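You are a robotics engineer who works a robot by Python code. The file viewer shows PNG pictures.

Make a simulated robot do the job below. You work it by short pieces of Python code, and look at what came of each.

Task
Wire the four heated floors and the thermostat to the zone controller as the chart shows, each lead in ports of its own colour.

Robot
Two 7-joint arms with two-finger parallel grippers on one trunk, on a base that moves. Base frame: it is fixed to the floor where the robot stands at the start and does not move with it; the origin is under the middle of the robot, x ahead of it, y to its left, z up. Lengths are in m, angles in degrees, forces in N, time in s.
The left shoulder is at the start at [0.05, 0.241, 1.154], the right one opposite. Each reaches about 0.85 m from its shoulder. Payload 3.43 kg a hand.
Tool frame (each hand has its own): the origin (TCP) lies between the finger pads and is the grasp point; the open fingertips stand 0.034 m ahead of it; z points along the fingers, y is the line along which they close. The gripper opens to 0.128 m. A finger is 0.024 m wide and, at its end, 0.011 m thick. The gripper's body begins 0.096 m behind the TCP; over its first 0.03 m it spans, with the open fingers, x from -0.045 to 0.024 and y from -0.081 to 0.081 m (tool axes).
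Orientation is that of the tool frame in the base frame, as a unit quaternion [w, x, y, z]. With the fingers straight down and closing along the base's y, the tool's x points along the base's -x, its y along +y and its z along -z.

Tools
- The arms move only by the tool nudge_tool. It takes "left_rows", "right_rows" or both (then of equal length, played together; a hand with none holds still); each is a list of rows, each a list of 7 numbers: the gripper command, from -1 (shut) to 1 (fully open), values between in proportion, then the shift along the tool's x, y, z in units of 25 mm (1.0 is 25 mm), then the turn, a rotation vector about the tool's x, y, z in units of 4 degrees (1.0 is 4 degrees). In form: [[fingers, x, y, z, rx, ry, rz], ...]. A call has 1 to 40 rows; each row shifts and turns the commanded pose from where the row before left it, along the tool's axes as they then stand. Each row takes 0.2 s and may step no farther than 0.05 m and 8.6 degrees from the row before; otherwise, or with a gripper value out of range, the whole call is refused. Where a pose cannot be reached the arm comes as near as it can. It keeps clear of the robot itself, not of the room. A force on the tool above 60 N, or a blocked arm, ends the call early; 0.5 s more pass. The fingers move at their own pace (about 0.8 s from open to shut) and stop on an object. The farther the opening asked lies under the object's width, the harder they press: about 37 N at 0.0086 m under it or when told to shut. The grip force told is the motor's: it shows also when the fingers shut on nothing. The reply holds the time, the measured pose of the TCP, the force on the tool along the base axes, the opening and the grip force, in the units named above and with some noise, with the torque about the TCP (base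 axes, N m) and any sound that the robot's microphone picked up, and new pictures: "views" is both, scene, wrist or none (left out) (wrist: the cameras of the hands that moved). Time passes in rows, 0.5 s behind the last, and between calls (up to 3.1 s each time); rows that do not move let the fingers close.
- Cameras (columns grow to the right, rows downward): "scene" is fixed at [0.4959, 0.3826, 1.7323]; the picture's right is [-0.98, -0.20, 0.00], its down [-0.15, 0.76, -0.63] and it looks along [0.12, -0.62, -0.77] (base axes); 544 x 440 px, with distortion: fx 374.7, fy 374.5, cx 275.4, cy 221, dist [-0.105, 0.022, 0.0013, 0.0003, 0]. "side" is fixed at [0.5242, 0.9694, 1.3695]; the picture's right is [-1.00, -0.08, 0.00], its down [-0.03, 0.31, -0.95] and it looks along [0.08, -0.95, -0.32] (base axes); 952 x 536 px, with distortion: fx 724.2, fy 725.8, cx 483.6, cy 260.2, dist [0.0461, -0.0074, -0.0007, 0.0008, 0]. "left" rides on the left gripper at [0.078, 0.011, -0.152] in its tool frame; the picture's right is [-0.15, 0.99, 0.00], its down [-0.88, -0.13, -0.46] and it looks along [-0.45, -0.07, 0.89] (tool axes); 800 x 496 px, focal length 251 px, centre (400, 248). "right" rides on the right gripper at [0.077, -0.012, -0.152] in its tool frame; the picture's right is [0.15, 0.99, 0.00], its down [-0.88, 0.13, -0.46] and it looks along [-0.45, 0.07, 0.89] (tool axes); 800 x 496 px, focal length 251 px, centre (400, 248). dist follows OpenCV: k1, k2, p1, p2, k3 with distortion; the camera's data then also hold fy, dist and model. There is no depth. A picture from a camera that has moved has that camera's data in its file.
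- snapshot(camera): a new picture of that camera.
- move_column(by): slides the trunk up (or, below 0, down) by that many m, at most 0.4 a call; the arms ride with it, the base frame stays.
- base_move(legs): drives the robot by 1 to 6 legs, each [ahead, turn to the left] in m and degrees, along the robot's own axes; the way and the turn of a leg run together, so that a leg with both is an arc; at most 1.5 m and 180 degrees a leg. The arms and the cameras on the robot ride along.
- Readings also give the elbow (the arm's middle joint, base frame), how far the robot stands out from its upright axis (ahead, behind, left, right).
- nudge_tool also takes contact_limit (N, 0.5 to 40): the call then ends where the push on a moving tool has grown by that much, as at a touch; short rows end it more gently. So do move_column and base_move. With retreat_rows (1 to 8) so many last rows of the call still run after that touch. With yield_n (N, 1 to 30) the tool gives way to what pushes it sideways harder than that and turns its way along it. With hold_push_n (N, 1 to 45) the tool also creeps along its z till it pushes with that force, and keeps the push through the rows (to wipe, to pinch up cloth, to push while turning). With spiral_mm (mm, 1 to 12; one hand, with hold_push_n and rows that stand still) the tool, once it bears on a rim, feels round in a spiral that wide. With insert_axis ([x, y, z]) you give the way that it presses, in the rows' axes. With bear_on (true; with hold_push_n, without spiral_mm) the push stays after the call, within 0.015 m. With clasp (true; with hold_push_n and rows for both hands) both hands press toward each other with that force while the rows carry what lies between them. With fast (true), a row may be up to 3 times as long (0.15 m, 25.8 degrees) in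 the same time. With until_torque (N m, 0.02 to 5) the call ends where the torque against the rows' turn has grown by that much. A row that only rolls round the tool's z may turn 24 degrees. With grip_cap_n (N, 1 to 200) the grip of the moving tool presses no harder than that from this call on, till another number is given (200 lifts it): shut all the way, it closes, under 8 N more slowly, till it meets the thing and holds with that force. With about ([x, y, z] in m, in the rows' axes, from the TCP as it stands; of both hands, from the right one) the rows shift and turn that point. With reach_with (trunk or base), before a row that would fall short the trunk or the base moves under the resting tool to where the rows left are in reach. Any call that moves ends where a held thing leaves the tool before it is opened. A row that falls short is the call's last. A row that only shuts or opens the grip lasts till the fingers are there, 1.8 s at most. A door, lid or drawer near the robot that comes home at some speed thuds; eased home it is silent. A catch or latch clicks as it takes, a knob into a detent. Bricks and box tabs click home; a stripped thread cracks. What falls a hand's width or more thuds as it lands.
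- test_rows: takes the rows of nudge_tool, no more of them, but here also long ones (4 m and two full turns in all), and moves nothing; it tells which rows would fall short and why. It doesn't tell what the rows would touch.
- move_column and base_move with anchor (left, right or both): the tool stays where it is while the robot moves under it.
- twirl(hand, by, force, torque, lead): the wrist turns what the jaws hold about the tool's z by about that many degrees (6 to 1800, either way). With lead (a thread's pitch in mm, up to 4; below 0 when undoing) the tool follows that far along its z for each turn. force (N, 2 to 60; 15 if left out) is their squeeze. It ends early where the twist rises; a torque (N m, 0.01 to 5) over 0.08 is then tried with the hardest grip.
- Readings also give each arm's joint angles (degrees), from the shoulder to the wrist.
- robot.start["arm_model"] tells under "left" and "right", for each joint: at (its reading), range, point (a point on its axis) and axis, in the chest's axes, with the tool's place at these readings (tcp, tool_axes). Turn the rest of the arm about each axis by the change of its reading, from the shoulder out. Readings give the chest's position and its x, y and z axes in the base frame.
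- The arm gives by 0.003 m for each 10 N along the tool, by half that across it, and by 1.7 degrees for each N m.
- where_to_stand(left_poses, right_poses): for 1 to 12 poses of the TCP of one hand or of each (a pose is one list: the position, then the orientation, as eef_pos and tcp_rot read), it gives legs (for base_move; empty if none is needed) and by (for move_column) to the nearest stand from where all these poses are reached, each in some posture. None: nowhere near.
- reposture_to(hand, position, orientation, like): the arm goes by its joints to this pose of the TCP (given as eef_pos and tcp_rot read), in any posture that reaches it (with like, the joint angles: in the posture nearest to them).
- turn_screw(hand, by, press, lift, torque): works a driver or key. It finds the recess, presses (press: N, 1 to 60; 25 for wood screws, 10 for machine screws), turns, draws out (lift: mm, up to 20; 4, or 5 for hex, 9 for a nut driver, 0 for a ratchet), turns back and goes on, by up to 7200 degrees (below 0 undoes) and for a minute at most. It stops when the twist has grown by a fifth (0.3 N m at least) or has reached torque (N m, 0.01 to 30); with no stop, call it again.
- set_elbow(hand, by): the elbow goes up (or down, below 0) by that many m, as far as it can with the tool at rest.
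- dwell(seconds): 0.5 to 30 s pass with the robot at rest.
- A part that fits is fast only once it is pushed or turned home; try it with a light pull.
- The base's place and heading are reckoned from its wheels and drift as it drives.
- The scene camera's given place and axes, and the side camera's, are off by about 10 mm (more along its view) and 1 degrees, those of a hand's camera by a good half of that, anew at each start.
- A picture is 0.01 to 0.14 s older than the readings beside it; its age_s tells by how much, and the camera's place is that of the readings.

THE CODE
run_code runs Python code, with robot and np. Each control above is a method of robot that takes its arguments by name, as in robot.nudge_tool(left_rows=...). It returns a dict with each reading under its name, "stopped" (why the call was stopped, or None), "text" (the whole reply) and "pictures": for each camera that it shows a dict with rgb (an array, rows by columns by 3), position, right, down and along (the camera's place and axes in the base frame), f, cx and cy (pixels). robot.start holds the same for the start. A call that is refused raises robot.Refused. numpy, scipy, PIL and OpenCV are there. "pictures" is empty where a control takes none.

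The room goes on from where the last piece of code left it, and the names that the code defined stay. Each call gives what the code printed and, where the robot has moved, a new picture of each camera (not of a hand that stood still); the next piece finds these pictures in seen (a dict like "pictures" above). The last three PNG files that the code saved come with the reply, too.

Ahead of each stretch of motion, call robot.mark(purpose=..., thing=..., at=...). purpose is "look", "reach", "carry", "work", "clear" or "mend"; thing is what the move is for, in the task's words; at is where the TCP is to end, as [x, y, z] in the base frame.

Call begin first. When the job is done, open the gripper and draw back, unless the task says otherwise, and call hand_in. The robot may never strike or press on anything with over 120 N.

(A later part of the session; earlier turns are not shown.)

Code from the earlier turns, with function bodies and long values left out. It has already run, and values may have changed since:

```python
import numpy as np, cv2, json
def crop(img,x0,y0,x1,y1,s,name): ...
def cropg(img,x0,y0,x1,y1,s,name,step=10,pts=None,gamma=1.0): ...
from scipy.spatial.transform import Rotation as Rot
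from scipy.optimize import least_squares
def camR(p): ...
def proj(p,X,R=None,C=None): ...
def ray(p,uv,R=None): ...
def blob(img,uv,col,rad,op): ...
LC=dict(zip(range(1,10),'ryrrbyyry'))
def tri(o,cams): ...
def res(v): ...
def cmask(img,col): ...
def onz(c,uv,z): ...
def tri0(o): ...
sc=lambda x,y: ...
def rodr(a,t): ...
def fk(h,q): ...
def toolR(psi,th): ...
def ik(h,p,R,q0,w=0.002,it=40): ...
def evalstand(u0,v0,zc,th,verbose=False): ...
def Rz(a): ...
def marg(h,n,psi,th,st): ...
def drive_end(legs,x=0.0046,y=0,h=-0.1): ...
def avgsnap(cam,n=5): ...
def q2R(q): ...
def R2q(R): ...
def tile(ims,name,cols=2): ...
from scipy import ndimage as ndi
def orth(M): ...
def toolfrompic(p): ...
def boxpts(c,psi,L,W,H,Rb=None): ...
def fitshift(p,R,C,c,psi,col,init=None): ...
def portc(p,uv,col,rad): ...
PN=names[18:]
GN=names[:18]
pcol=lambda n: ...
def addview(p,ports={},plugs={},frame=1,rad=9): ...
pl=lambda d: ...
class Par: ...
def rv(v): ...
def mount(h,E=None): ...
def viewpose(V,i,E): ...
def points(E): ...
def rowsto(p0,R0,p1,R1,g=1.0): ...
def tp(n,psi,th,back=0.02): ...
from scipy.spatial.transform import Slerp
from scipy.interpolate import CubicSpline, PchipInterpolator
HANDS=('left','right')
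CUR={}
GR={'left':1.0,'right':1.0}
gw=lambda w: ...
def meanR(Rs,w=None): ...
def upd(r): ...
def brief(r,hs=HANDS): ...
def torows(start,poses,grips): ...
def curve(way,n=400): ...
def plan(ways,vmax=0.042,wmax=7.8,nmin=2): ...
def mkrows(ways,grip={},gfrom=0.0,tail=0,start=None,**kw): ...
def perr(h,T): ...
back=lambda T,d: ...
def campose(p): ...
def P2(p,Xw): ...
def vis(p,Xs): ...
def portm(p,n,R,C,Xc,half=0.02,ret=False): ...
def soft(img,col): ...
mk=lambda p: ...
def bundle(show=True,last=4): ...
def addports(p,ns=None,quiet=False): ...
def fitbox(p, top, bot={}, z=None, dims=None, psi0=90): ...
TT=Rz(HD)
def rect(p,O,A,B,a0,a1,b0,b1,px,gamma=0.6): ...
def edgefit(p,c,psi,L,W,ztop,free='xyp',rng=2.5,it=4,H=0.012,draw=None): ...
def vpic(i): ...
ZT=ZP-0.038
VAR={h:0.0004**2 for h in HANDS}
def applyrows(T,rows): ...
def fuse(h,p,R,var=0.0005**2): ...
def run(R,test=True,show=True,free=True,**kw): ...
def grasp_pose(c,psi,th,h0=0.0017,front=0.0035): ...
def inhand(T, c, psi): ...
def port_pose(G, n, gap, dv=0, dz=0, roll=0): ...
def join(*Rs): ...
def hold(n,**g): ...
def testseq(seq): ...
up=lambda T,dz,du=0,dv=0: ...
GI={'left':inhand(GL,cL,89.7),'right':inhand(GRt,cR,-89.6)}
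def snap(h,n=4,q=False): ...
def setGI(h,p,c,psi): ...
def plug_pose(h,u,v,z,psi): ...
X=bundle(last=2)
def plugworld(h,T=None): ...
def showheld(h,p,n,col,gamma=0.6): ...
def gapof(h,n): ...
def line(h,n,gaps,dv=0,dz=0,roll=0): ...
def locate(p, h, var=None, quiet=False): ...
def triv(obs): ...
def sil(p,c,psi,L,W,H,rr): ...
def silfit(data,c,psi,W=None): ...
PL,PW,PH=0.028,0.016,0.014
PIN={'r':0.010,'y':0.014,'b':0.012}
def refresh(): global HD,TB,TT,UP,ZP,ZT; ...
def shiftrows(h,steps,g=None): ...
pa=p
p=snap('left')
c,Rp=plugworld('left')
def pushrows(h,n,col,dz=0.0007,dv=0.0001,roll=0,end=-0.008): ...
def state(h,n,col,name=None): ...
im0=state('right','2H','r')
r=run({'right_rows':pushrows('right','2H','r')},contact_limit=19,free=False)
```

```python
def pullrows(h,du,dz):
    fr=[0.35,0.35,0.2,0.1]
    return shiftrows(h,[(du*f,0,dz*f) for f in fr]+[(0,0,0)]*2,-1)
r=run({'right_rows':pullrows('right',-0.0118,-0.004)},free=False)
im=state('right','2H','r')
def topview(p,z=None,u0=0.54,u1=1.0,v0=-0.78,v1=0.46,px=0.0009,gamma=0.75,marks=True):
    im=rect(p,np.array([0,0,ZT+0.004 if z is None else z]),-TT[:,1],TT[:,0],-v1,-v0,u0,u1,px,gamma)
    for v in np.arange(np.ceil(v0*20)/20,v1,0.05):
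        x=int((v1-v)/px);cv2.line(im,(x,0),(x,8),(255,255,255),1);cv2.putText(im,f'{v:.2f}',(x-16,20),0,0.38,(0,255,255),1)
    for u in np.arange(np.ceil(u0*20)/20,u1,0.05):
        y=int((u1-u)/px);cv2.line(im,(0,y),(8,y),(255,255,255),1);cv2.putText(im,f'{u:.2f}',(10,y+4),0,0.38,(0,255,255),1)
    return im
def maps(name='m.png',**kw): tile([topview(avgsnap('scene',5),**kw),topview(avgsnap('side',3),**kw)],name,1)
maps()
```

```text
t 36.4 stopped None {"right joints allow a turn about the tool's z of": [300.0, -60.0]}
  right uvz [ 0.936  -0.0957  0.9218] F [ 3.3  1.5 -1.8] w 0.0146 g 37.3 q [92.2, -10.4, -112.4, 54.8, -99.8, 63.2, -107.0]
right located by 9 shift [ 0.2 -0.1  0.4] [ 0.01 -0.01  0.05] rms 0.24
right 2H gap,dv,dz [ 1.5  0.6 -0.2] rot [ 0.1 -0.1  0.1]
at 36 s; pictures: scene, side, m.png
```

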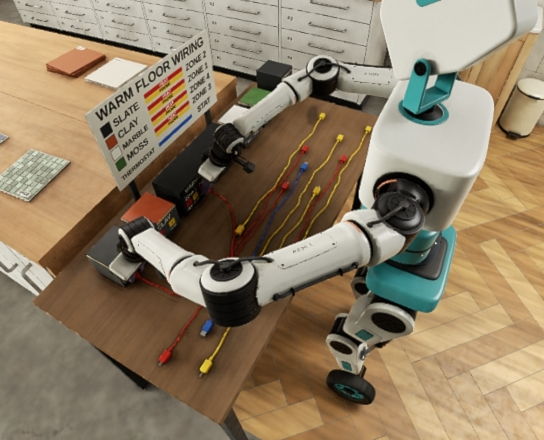

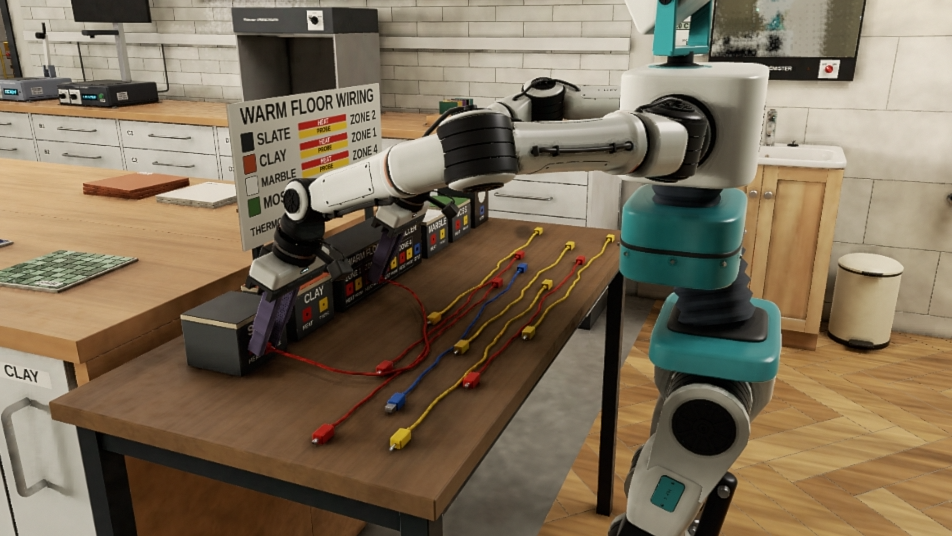

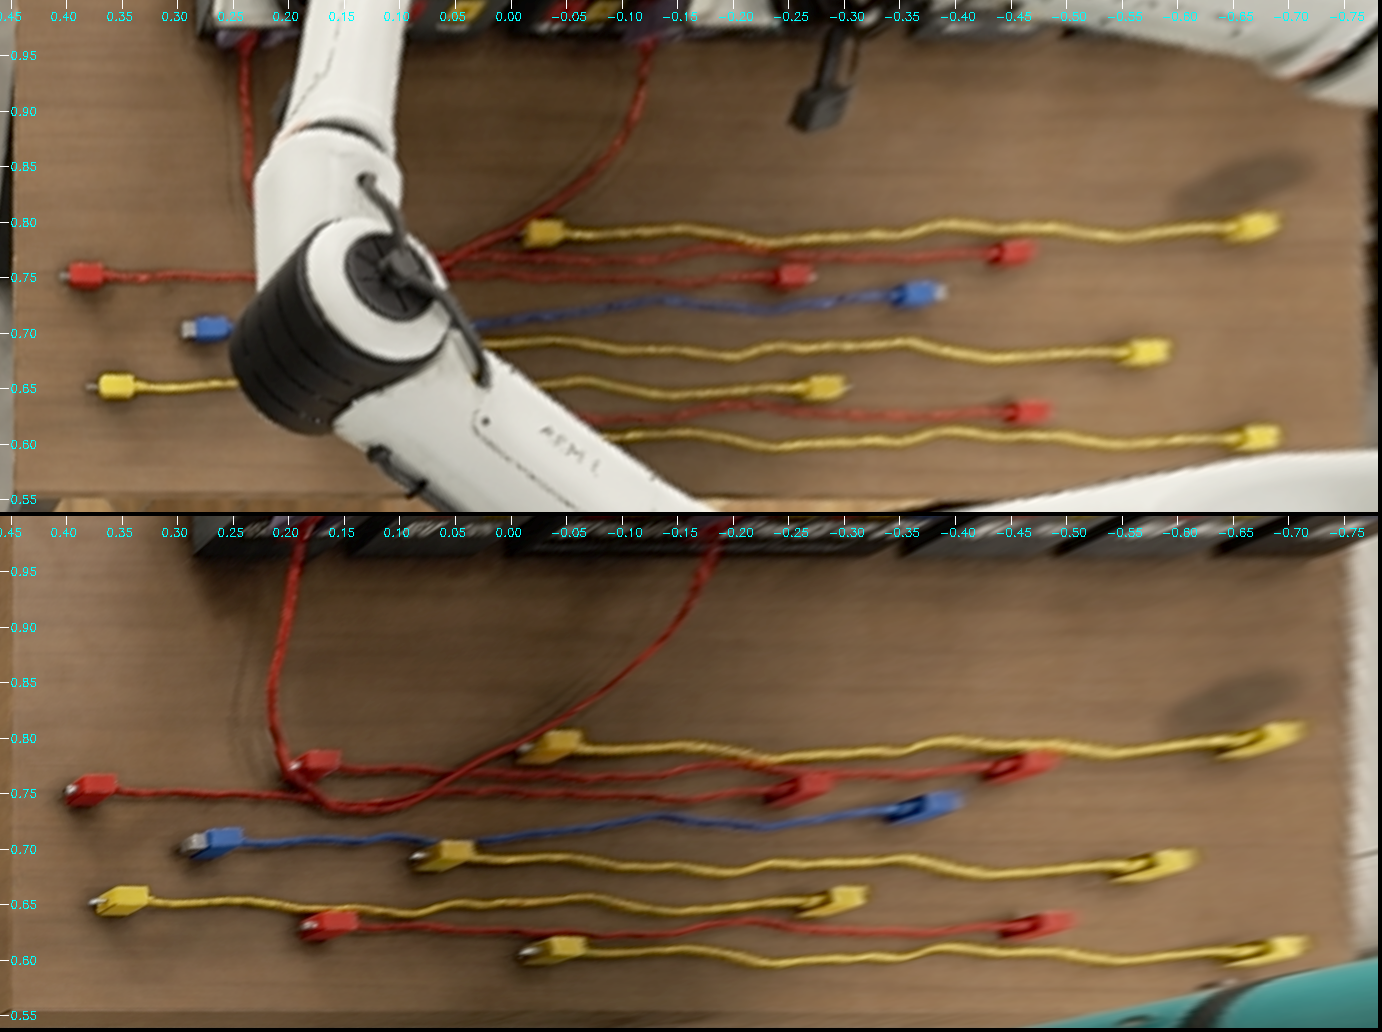

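```python
def grasp_pose(c,psi,th,h0=0.002,front=0.004):
    R=TT@toolR(psi,th);d=TT@Rz(psi)[:,0]
    K=np.r_[c[:2],ZT+h0]+d*(PL/2-front-0.024*np.cos(np.radians(th)))
    return K-R@np.array([0.012,0,0.034]),R
def tip_pose(u,v,z,psi,th):
    R=TT@toolR(psi,th);return TT@np.array([u,v,z])-R[:,2]*0.034,R
def release(h,du=0.002,dz=0.0,w=0.0215):
    r=run({h+'_rows':shiftrows(h,[(du,0,dz)],-1)+[[gw(w),0,0,0,0,0,0]]},free=False,test=False)
    return r
def tipuv(T): return TT.T@(T[0]+T[1][:,2]*0.034)
def yawof(T):
    y=TT.T@T[1][:,1];return np.degrees(np.arctan2(-y[0],y[1]))
def tiltof(T): return np.degrees(np.arccos(-T[1][2,2]))
def to_hover(h,G,zt=0.955,d=0.05):
    T=CUR[h];a=tipuv(T);H=back(G,d);b=tipuv(H);y0,y1=yawof(T),yawof(G);t0,t1=tiltof(T),tiltof(G)
    m=lambda f:a+(b-a)*f
    return [up(T,0.03,-0.012),tip_pose(*m(0.35)[:2],zt,y0+(y1-y0)*0.3,t0+(t1-t0)*0.3),tip_pose(*m(0.85)[:2],(zt+b[2])/2+0.015,y0+(y1-y0)*0.9,t1),H]
GC={n:[X[n].copy(),90 if n[1]=='L' else -90] for n in GN}
for n in GN: GC[n][0]=GC[n][0]+TT[:,1]*0.002*np.sign(GC[n][1])
robot.mark(purpose='clear',thing='red plug in Zone 2 HEAT',at=[float(x) for x in up(CUR['right'],0.03,-0.012)[0]])
release('right',0.002,-0.0003)
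TH={'left':25,'right':25}
G={'left':grasp_pose(*GC['2L'],25),'right':grasp_pose(*GC['2R'],25)}
robot.mark(purpose='reach',thing='yellow lead for the Slate probe, both plugs',at=[float(x) for x in G['left'][0]])
R_=mkrows({h:to_hover(h,G[h]) for h in HANDS},{h:gw(0.028) for h in HANDS},gfrom=0.35,tail=0);print(len(R_['left_rows']))
r=run(R_)
def measure(h,n,rad=45):
    p=snap(h);locate(p,h);c,psi=GC[n]
    v,e,S=edgefit(p,c,psi,0.0265,PW,ZT+PH,'xyp',rng=4,it=5);GC[n]=[np.r_[v[:2],ZT+PH/2],v[2]]
    print(n,(TT.T@GC[n][0]),'psi',round(v[2],1),'moved',((TT.T@(GC[n][0]-c))[:2]*1000).round(1),'rms',round(e,2))
    uv=P2(p,GC[n][0])[0];PIC[h]=p
    return cropg(p['rgb'],uv[0]-rad*1.3,uv[1]-rad*1.3,uv[0]+rad*1.3,uv[1]+rad*1.1,5.5,None,10,pts=S[1::3],gamma=0.7)
PIC={}
tile([measure('left','2L'),measure('right','2R')],'a.png')
```

```text
t 37.1 stopped None {"right joints allow a turn about the tool's z of": [300.0, -60.0]}
  right uvz [ 0.9362 -0.096   0.922 ] F [0.1 0.1 0.4] w 0.0217 g 0.0 q [92.1, -10.5, -112.3, 54.4, -99.6, 63.2, -107.4]
17
   left reading-pred [-0.5  2.  -1.4] [ 0.12 -0.06 -0.2 ]
   right reading-pred [-0.7 -0.5  0.1] [ 0.08 -0.09 -0.24]
t 41.2 stopped None {"left joints allow a turn about the tool's z of": [150.0, -190.0], "right joints allow a turn about the tool's z of": [220.0, -120.0]}
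  left uvz [ 0.7889 -0.0588  0.9321] F [ 1.1  0.1 -0.3] w 0.0278 g 0.1 q [97.8, 10.7, -113.3, 87.6, -88.3, 92.8, -16.5]
  right uvz [ 0.7925 -0.624   0.9336] F [0.1 0.1 0. ] w 0.0278 g 0.0 q [103.6, 60.8, -120.6, 100.3, -105.9, 86.7, -47.5]
left pic-est [ 0.6 -0.3 -1. ] [ 0.2   0.02 -0.05]
left located by 5 shift [-1.4 -0.7  1.1] [ 0.05 -0.04 -0.24] rms 1.26
2L [ 0.7872 -0.0271  0.8573] psi 89.8 moved [-2.2 -2.7] rms 0.55
right pic-est [-0.2  0.6  0.1] [-0.07 -0.06 -0.11]
right located by 2 shift [ 0.2 -1.3  0.4] [ 0.02 -0.03 -0.09] rms 0.26
2R [ 0.794  -0.6587  0.8573] psi -89.3 moved [0.7 1.3] rms 0.38
at 41 s; pictures: scene, right, left, side, a.png
```

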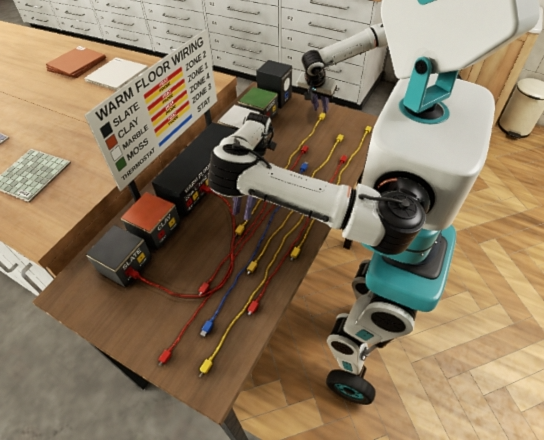

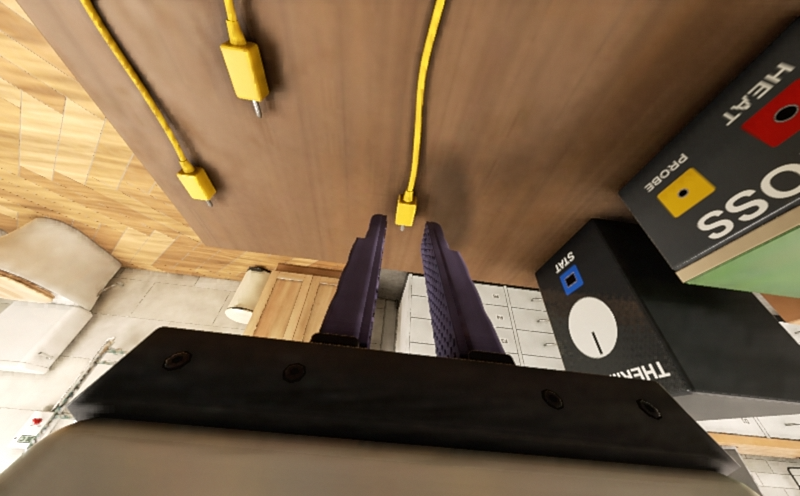

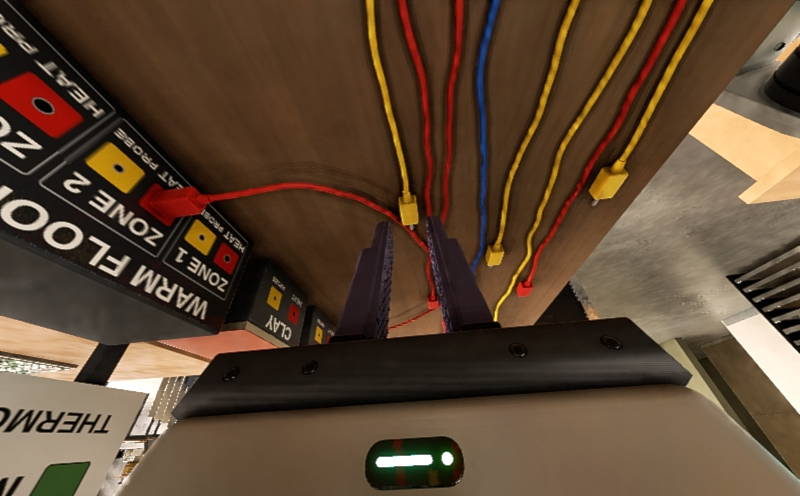

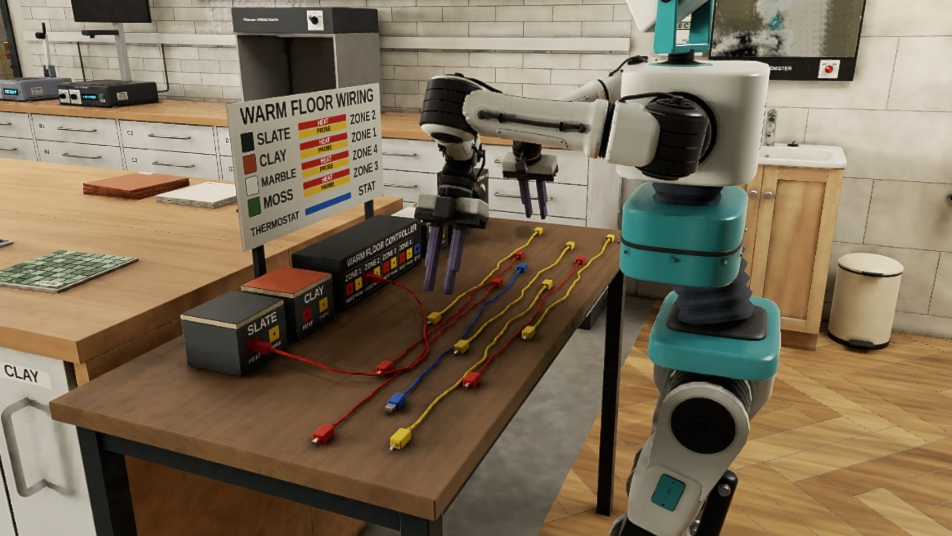

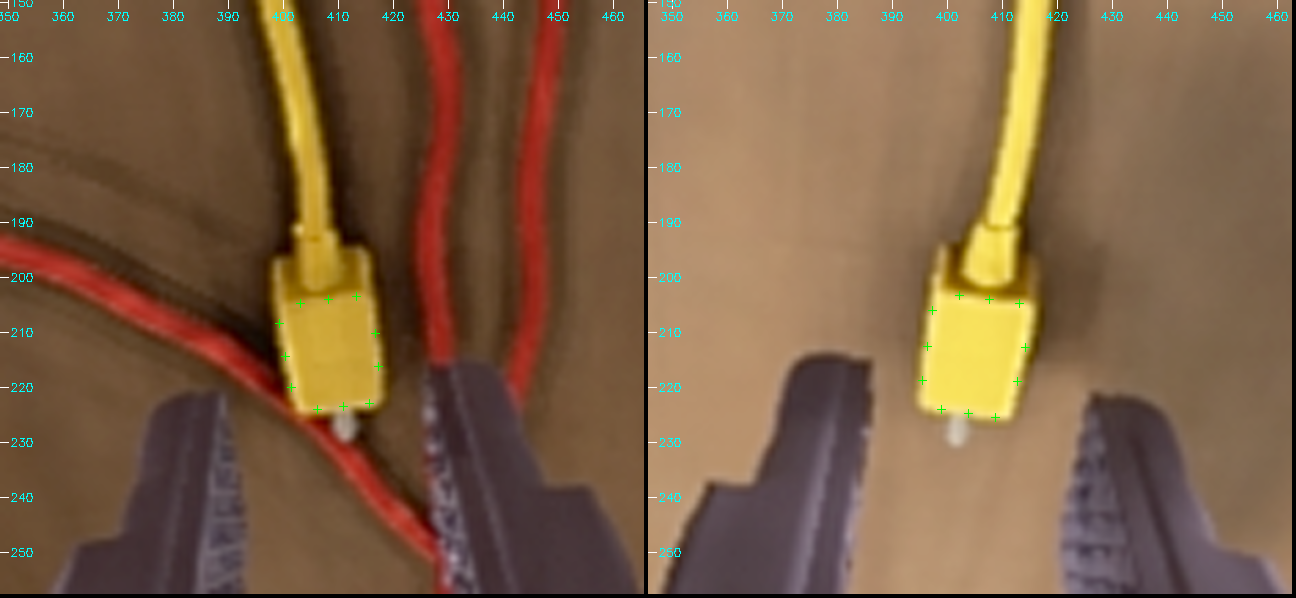

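```python
USED={'slH','2H'}
def locate(p,h,quiet=False):
    R,C=campose(p);o={}
    for n in PN:
        if n in USED: continue
        uv=proj(p,X[n],R,C)[0]
        if ((X[n]-C)@R)[2]<0.03 or not(15<uv[0]<785 and 15<uv[1]<480): continue
        m=portm(p,n,R,C,X[n],half=0.019)
        if m is not None and abs(m[1][0]-0.0238)<0.0010 and abs(m[1][1]-0.0221)<0.0010 and np.abs(m[2]).max()<0.005: o[n]=m[0]
    if not o: print(h,'no ports seen');return
    Rt,pt=p['tool'];Rm,tm=mount(h);Xs=np.array([X[n] for n in o]);U=np.array(list(o.values()))
    sg=np.hypot(0.15,0.0001*251/((Xs-C)@R)[:,2])[:,None];sp=np.sqrt(min(VAR[h],0.001**2))+0.0002
    def f(v):
        R2=rv(v[:3])@Rt;return np.r_[((proj(p,Xs,R2@Rm,pt+v[3:]+R2@tm)-U)/sg).ravel(),v[:3]/np.radians(0.1),v[3:]/sp]
    so=least_squares(f,np.zeros(6),loss='soft_l1',x_scale=1e-3);v=so.x
    p['tool']=(rv(v[:3])@Rt,pt+v[3:]);CUR[h]=(p['tool'][1].copy(),p['tool'][0].copy());VAR[h]=0.0003**2
    if not quiet: print(h,'located by',list(o),'shift',(TT.T@v[3:]*1000).round(1),np.degrees(TT.T@v[:3]).round(2),'rms',np.sqrt(np.mean(so.fun[:-6]**2)).round(2))
def around(h,n,w=0.023,half=0.05):
    c,psi=GC[n];t=TT.T@c;px=0.0002
    im=rect(PIC[h],np.array([0,0,ZT+0.0025]),-TT[:,1],TT[:,0],-t[1]-half,-t[1]+half,t[0]-half,t[0]+half,px,0.7)
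    def poly(pts,col):
        q=np.array(pts)@Rz(psi)[:2,:2].T;cv2.polylines(im,[np.round(np.c_[half-q[:,1],half-q[:,0]]/px).astype(np.int32)],True,col,1)
    poly([(-PL/2,-PW/2),(PL/2,-PW/2),(PL/2,PW/2),(-PL/2,PW/2)],(255,255,255))
    for s in(-1,1): poly([(-0.012,s*w/2),(0.010,s*w/2),(0.010,s*(w/2+0.011)),(-0.012,s*(w/2+0.011))],(0,255,0))
    return im
measure('left','2L')
tile([around('left','2L'),around('right','2R')],'a.png')
```

```text
left pic-est [ 1.9  0.5 -1.9] [0.11 0.06 0.2 ]
left located by ['clH', '1H', '1P', '2P', '3H'] shift [-0.3 -0.   0.2] [ 0.01 -0.02 -0.05] rms 1.25
2L [ 0.7871 -0.027   0.8573] psi 89.9 moved [-0.1  0. ] rms 0.55
at 41 s; pictures: a.png
```

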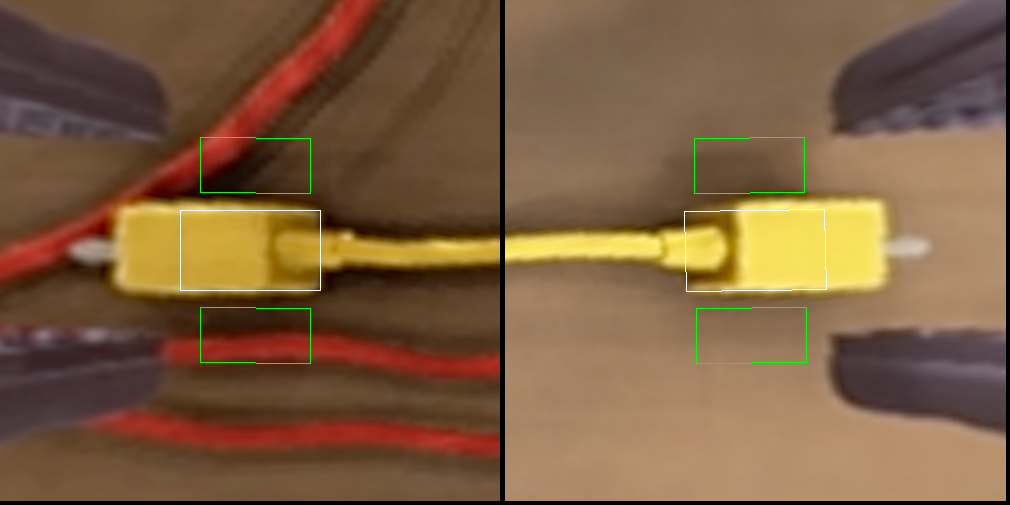

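```python
def descend(ns,h0,th,w=0.023,close=True):
    for h in ns: G[h]=grasp_pose(*GC[ns[h]],th[h],h0=h0[h])
    R_=mkrows({h:[up(back(G[h],0.014),0.004),G[h]] for h in ns},{h:gw(w) for h in ns},vmax=0.014)
    if close: R_=join(R_,hold(1,**{h:gw(w) for h in ns}),hold(1,**{h:-1 for h in ns}))
    return run(R_)
def heldfit(h,p,c0,zfix,Rp):
    # rear and front edges of the plug's top, seen between the fingers: shift along the plug's axis
    R,C=campose(p);img=p['rgb'].astype(np.float32);out=[]
    for sx in(-1,1):
        s=np.arange(-0.006,0.00601,0.0001);ys=np.linspace(-0.0035,0.0035,9)+(0.002 if h=='right' else 0)
        W=np.array([[c0+Rp@np.array([sx*0.01325+a,y,PH/2]) for y in ys] for a in s]);uv=proj(p,W.reshape(-1,3),R,C)
        pr=np.stack([ndi.map_coordinates(img[...,j],[uv[:,1],uv[:,0]],order=3) for j in range(3)],-1).reshape(len(s),len(ys),3)
        Gd=np.median(np.linalg.norm(pr[12:]-pr[:-12],axis=-1),1);j=Gd.argmax();out.append((s[6:-6][j],Gd[j]))
    return out
def setGI(h,n):
    p=snap(h,q=True);locate(p,h);PIC[h]=p;T=CUR[h];c,psi=GC[n]
    t=T[1].T@(c-T[0]);zt=T[1].T@np.array([0,0,1.]);zt[1]=0;zt/=np.linalg.norm(zt);y=np.array([0,1.,0]);M=np.array([np.cross(y,zt),y,zt]).T
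    dy=t[1];t[1]=0;GI[h]=(t,M);c0,Rp=plugworld(h)
    (a,ga),(b,gb)=heldfit(h,p,c0,None,Rp);d=b if gb>25 else a
    GI[h]=(t+M[:,0]*d,M)
    K=TT.T@(T[0]+T[1]@np.array([0.012,0,0.034]))
    print(h,'in hand',GI[h][0],'side',round(dy*1000,1),'edges',round(a*1000,1),int(ga),round(b*1000,1),int(gb),'tilt',np.degrees(np.arctan2(-zt[0],-zt[2])).round(1),'K',round((K[2]-ZT)*1000,1))
    return showheld(h,p,'slP',LC[int(n[0])])
robot.mark(purpose='reach',thing='yellow lead for the Slate probe, both plugs',at=[float(x) for x in G['left'][0]])
r=descend({'left':'2L','right':'2R'},{'left':0.0045,'right':0.003},TH)
tile([setGI('left','2L'),setGI('right','2R')],'a.png')
```

```text
left reading-pred [ 2.  -0.9 -1.1] [-0.09  0.14  0.37]
   right reading-pred [-0.4 -0.6  1. ] [-0.02  0.3   0.44]
t 43.4 stopped None {"left joints allow a turn about the tool's z of": [150.0, -190.0], "right joints allow a turn about the tool's z of": [220.0, -120.0]}
  left uvz [ 0.789  -0.0432  0.8896] F [-2.1  1.1  2.7] w 0.0148 g 37.0 q [93.7, 12.4, -116.2, 87.4, -92.0, 88.7, -16.1]
  right uvz [ 0.7934 -0.644   0.8902] F [-1.   0.9 -0.1] w 0.0148 g 37.1 q [98.2, 60.7, -122.2, 96.7, -109.3, 80.4, -49.3]
left located by ['clP', '1H', '1P'] shift [-0.3  0.1 -0.3] [-0.06  0.03  0.04] rms 0.43
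left in hand [-0.0013  0.      0.0364] side 0.5 edges -1.4 38 0.9 30 tilt 24.9 K 3.6
right located by ['th'] shift [ 0.   0.2 -0.3] [0.01 0.03 0.02] rms 0.14
right in hand [0.0002 0.     0.0353] side 0.5 edges -0.4 19 -0.6 76 tilt 25.0 K 3.2
at 43 s; pictures: scene, right, left, side, a.png
```

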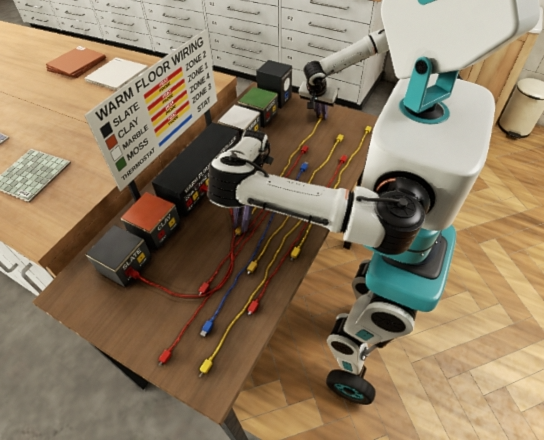

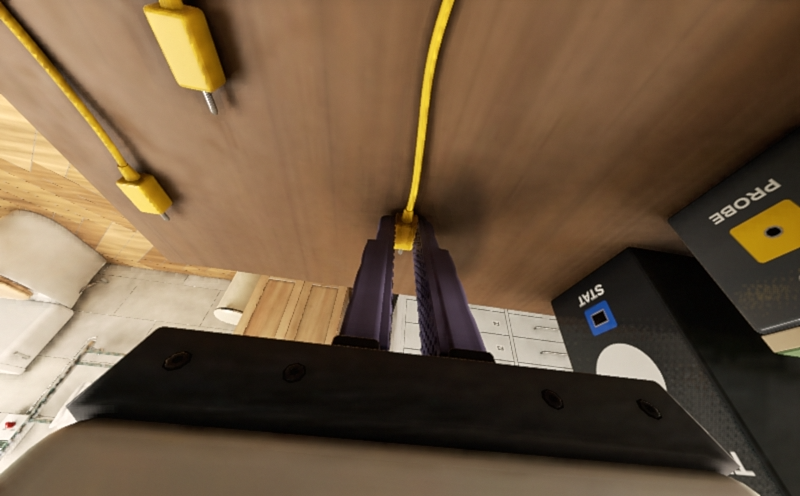

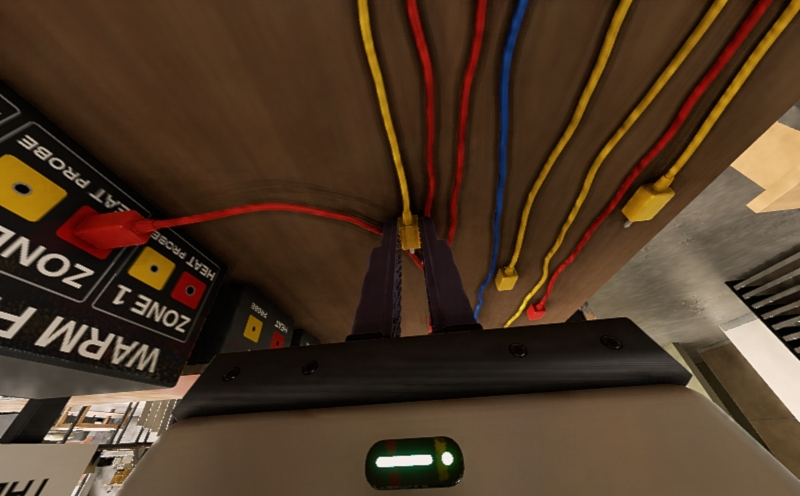

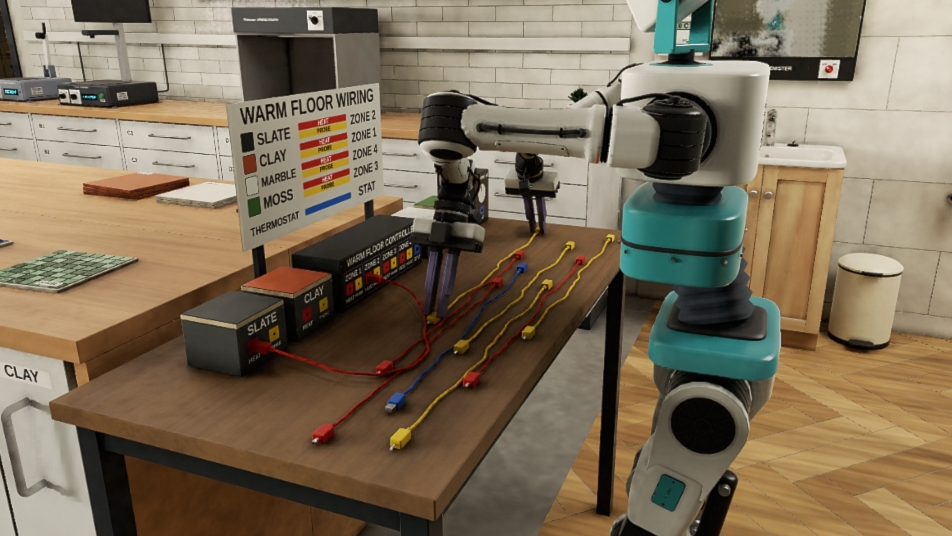

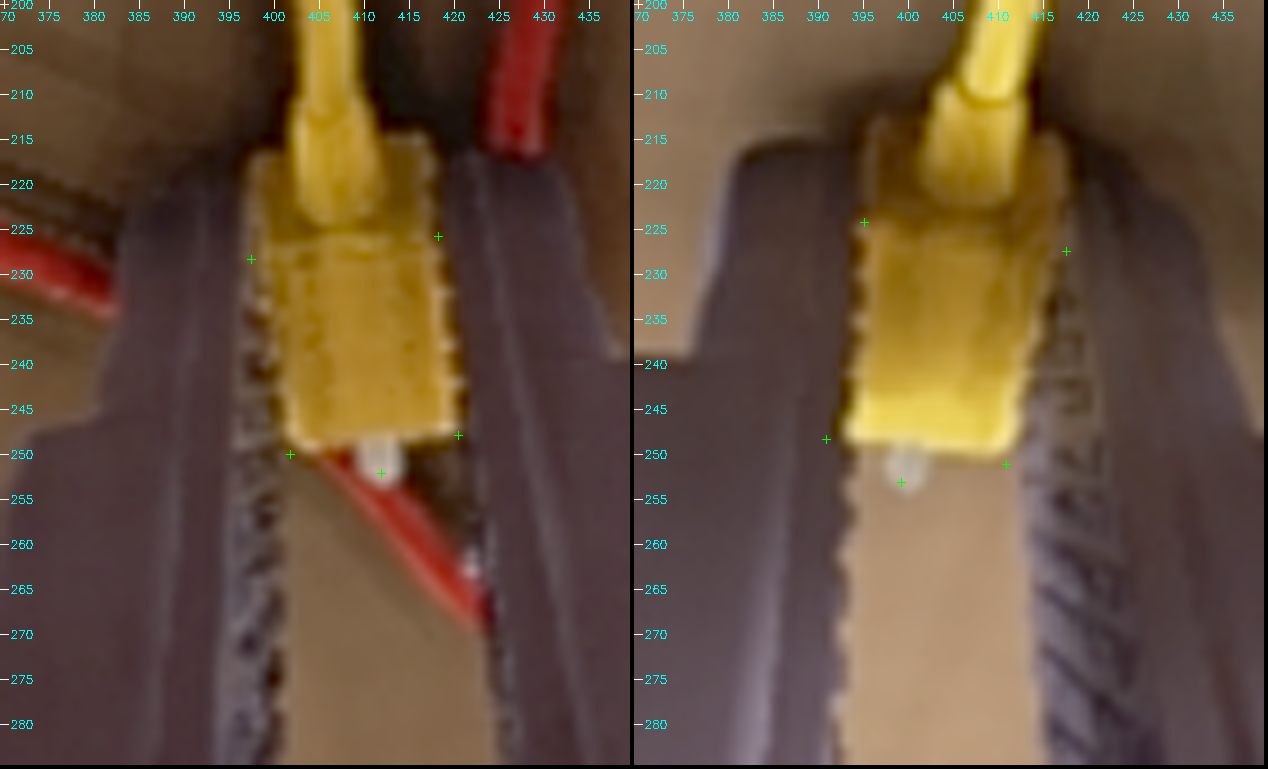

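```python
def plansync(ways,vmax=0.04,wmax=7.8,n=500):
    D=[]
    for h,w in ways.items():
        P=np.array([a[0] for a in w]);Rs=Rot.from_matrix(np.array([a[1] for a in w]))
        D.append(np.maximum(np.linalg.norm(np.diff(P,axis=0),axis=1),0.15*(Rs[:-1].inv()*Rs[1:]).magnitude()))
    k=np.r_[0,np.cumsum(np.max(D,0)+1e-6)];k/=k[-1];s=np.linspace(0,1,n);F={};ds=np.zeros(n-1)
    for h,w in ways.items():
        Pi=PchipInterpolator(k,np.array([a[0] for a in w])@TT);Si=Slerp(k,Rot.from_matrix(np.array([a[1] for a in w])));F[h]=(Pi,Si);RR=Si(s)
        ds=np.maximum(ds,np.maximum(np.linalg.norm(np.diff(Pi(s),axis=0),axis=1)/vmax,np.degrees((RR[:-1].inv()*RR[1:]).magnitude())/wmax))
    S=np.r_[0,np.cumsum(ds+1e-9)];N=max(2,int(np.ceil(S[-1])))
    while True:
        v=np.minimum(1,np.minimum(np.arange(1,N+1),np.arange(N,0,-1))/3.2)
        if v.sum()>=S[-1]: break
        N+=1
    t=np.clip(np.interp(np.cumsum(v)/v.sum()*S[-1],S,s),0,1)
    return {h:list(zip(F[h][0](t)@TT.T,F[h][1](t).as_matrix())) for h in ways}
def syncrows(W,grip={},gfrom=0,**kw):
    po=plansync({h:[CUR[h]]+list(w) for h,w in W.items()},**kw);R={}
    for h,ps in po.items():
        N=len(ps);R[h+'_rows']=torows(CUR[h],ps,[grip.get(h,GR[h]) if i>=gfrom*N else GR[h] for i in range(N)])
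    if len(po)==2 and all(GR[h]==-1 for h in HANDS):
        rear=lambda h,T:(lambda c,Rp:c-Rp[:,0]*0.024)(*plugworld(h,T))
        sep=[np.linalg.norm(rear('left',a)-rear('right',b)) for a,b in zip([CUR['left']]+po['left'],[CUR['right']]+po['right'])]
        print('rows',N,'sep',np.round(sep,3));assert max(sep)<max(sep[0]+0.002,0.575)
    return R
def pre(h,n,col,**kw): return port_pose(GI[h],n,PIN[col]+0.010,dz=0.0005,**kw)
W={'left':[plug_pose('left',0.789,-0.033,0.895,89),plug_pose('left',0.81,0.06,0.965,70),plug_pose('left',0.86,0.17,0.955,30),plug_pose('left',0.905,0.199,0.905,3),pre('left','slP','y')],
   'right':[plug_pose('right',0.795,-0.64,0.895,-88),plug_pose('right',0.81,-0.48,0.965,-72),plug_pose('right',0.86,-0.24,0.955,-32),plug_pose('right',0.905,-0.134,0.905,-4),pre('right','2P','y')]}
R_=syncrows(W)
robot.mark(purpose='carry',thing='yellow lead to Slate PROBE and Zone 2 PROBE',at=[float(x) for x in W['left'][-1][0]])
r=run(R_)
tile([state('left','slP','y'),state('right','2P','y')],'a.png')
```

```text
rows 18 sep [0.584 0.577 0.562 0.542 0.528 0.517 0.505 0.488 0.471 0.453 0.435 0.417 0.397 0.378 0.359 0.341 0.331 0.329 0.329]
   left reading-pred [ 0.1 -1.3  0.1] [ 0.25 -0.52 -0.07]
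   right reading-pred [ 0.2  0.5 -2.3] [-0.11 -0.22 -0.15]
t 47.5 stopped None {"left joints allow a turn about the tool's z of": [30.0, -320.0], "right joints allow a turn about the tool's z of": [300.0, -70.0]}
  left uvz [0.9114 0.1999 0.9233] F [ 0.4 -0.3  0.2] w 0.0148 g 37.1 q [101.7, 57.9, -121.1, 89.9, -99.6, 47.6, -143.3]
  right uvz [ 0.9134 -0.1272  0.9205] F [-0.3 -0.6 -0.3] w 0.0147 g 37.5 q [92.1, -2.0, -109.2, 69.1, -106.9, 66.4, -100.3]
left located by ['clH', 'clP', '1H', '1P'] shift [0.5 0.1 0.1] [ 0.07 -0.01  0.  ] rms 0.3
left slP gap,dv,dz [23.1 -0.6  0.8] rot [ 0.3 -0.5 -0. ]
right located by ['slP', 'clH', 'clP', '1H', '1P', '3P', '4H', '4P', 'ST', 'maH'] shift [0.1 0.  0.9] [-0.09 -0.02  0.02] rms 0.39
right 2P gap,dv,dz [23.6  0.2 -0.3] rot [-0.2 -0.2 -0.2]
at 47 s; pictures: scene, right, left, side, a.png
```

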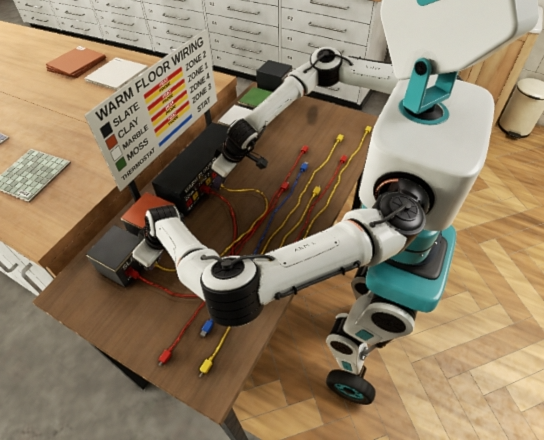

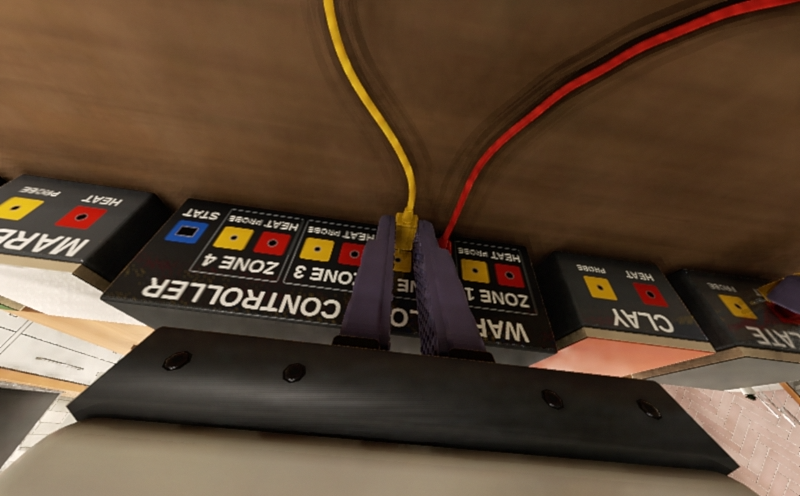

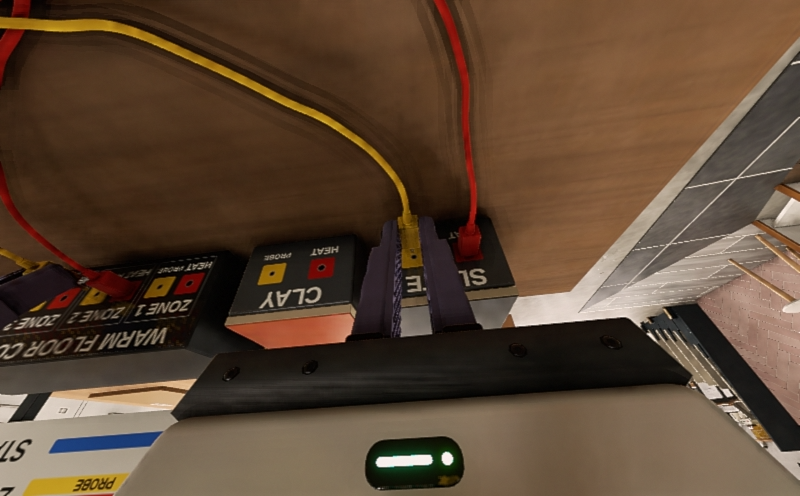

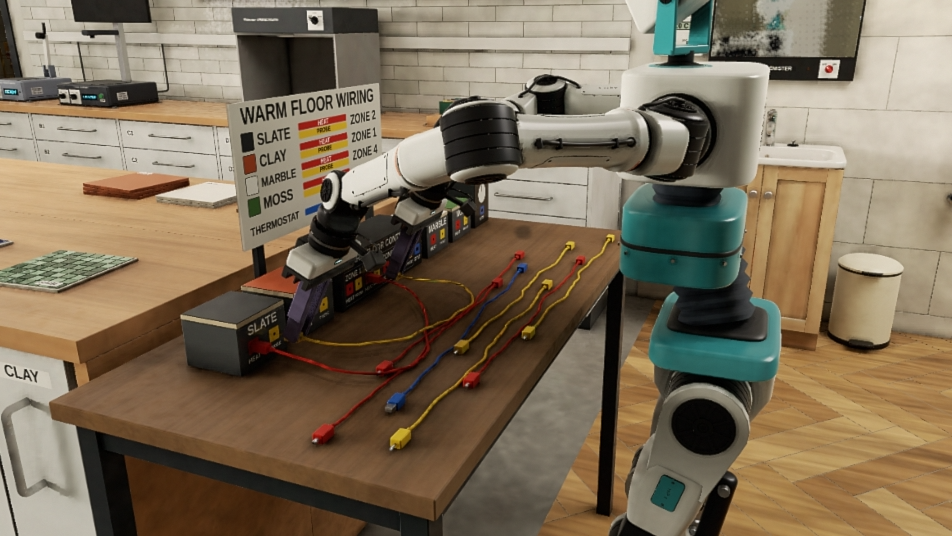

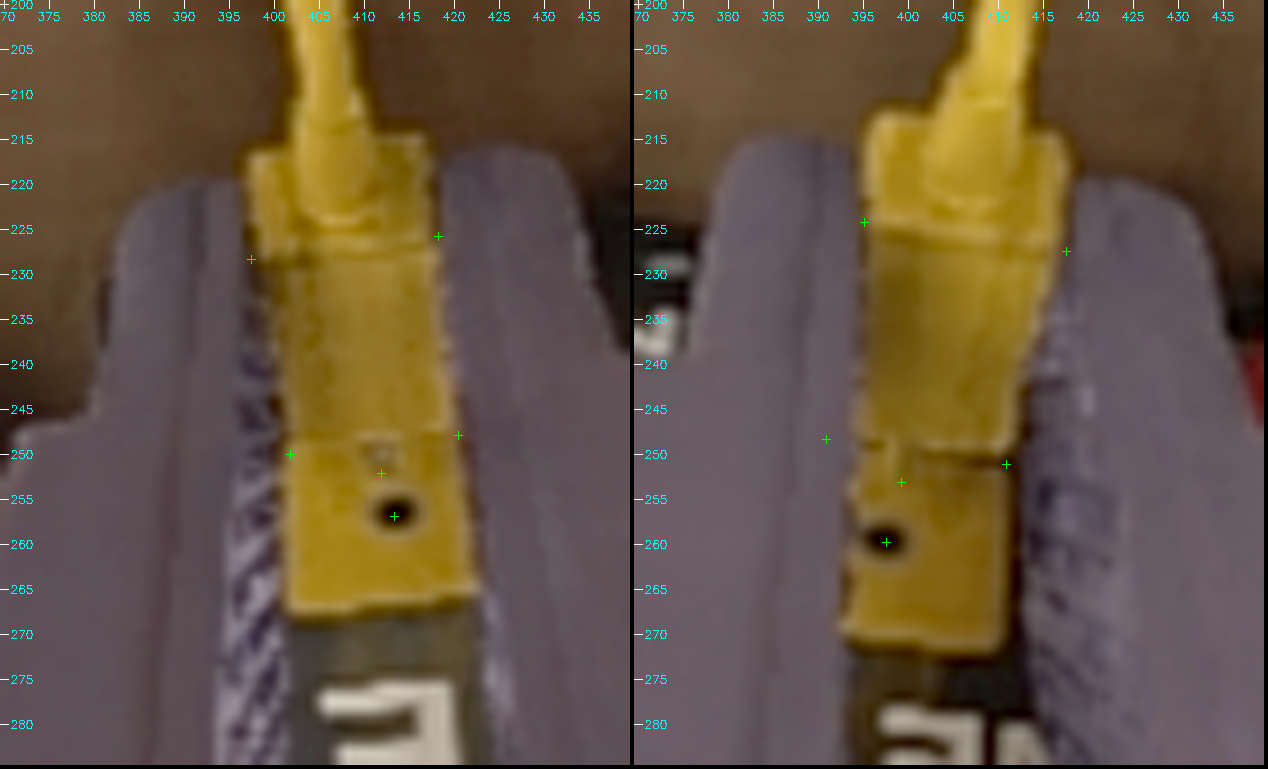

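```python
DV={'left':0.0002,'right':0.0005};SL={'left':0.3,'right':0.15}
def pushrows(h,n,col,dz=0.0003,roll=0,end=-0.008):
    g0=gapof(h,n)[0]/1000;gt=PIN[col]+0.004
    gs=list(np.linspace(g0,gt,max(2,int(np.ceil((g0-gt)/0.003))+1))[1:])+list(np.linspace(gt,end,int(np.ceil((gt-end)/0.0022))+1)[1:])
    Ts=[port_pose(GI[h],n,g,DV[h],dz+SL[h]*max(0,0.003-g),roll) for g in gs]
    return torows(CUR[h],Ts,[-1]*len(gs))+[[-1,0,0,0,0,0,0]]*2
NAME={'slH':'Slate HEAT','slP':'Slate PROBE','clH':'Clay HEAT','clP':'Clay PROBE','maH':'Marble HEAT','maP':'Marble PROBE','moH':'Moss HEAT','moP':'Moss PROBE','th':'the thermostat','ST':'STAT'}
for z in '1234': NAME[z+'H']=f'Zone {z} HEAT';NAME[z+'P']=f'Zone {z} PROBE'
CN={'r':'red','y':'yellow','b':'blue'}
def plugin(h,n,roll=0,end=-0.008,dz=0.0003,rel=True):
    col=pcol(n);ims=[]
    robot.mark(purpose='work',thing=f'{CN[col]} plug into {NAME[n]}',at=[float(x) for x in port_pose(GI[h],n,0.002,roll=roll)[0]])
    r=run({h+'_rows':pushrows(h,n,col,dz,roll,end)},contact_limit=21,free=False);USED.add(n)
    ims.append(state(h,n,col));g=gapof(h,n);F=TT.T@np.array(r[h+'_force'])
    if r['stopped'] or 'heard' not in r or g[0]>3.3 or F[0]>-9: print('CHECK: not clearly home');return False,ims
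    r=run({h+'_rows':pullrows(h,end-g[0]/1000-0.0022,g[2]/1000-dz-SL[h]*(0.003-end))},free=False,test=False)
    ims.append(state(h,n,col));g2=gapof(h,n);F=TT.T@np.array(r[h+'_force'])
    if g2[0]-g[0]>0.9 or F[0]<1.5: print('CHECK: pull test unclear');return False,ims
    if rel:
        robot.mark(purpose='clear',thing=f'{CN[col]} plug in {NAME[n]}',at=[float(x) for x in CUR[h][0]]);release(h)
    print('OK',n);return True,ims
ok,ims=plugin('left','slP');tile(ims,'a.png')
```

```text
t 50.8 stopped None {"left joints allow a turn about the tool's z of": [20.0, -320.0], 'heard': 'snap'}
  left uvz [0.9359 0.2012 0.9244] F [-12.9  -1.2  -2.9] w 0.0148 g 37.3 q [99.3, 52.7, -118.8, 80.4, -92.2, 49.2, -150.5]
left located by ['clH', 'clP', '1H', '1P', '3H'] shift [-0.   0.3 -0.4] [-0.01  0.   -0.05] rms 0.41
left slP gap,dv,dz [ 0.1  0.2 -0. ] rot [-0.1  1.7 -0.1]
t 52.1 stopped None {"left joints allow a turn about the tool's z of": [20.0, -320.0]}
  left uvz [0.9362 0.2006 0.9215] F [ 6.1 -1.3 -3.8] w 0.0148 g 36.6 q [99.4, 54.2, -119.0, 82.8, -94.9, 47.5, -148.4]
left located by ['clH', 'clP', '1H', '1P', '3H'] shift [-0.2  0.4  0.3] [-0.05 -0.   -0.14] rms 0.45
left slP gap,dv,dz [-0.6 -0.3 -0.8] rot [-0.2 -0.1 -0.3]
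t 53.0 stopped None {"left joints allow a turn about the tool's z of": [20.0, -320.0]}
  left uvz [0.9347 0.2024 0.9228] F [-0.3  1.   0.1] w 0.0219 g 0.0 q [99.4, 54.2, -118.9, 82.5, -94.7, 47.6, -148.7]
OK slP
at 53 s; pictures: scene, left, side, a.png
```

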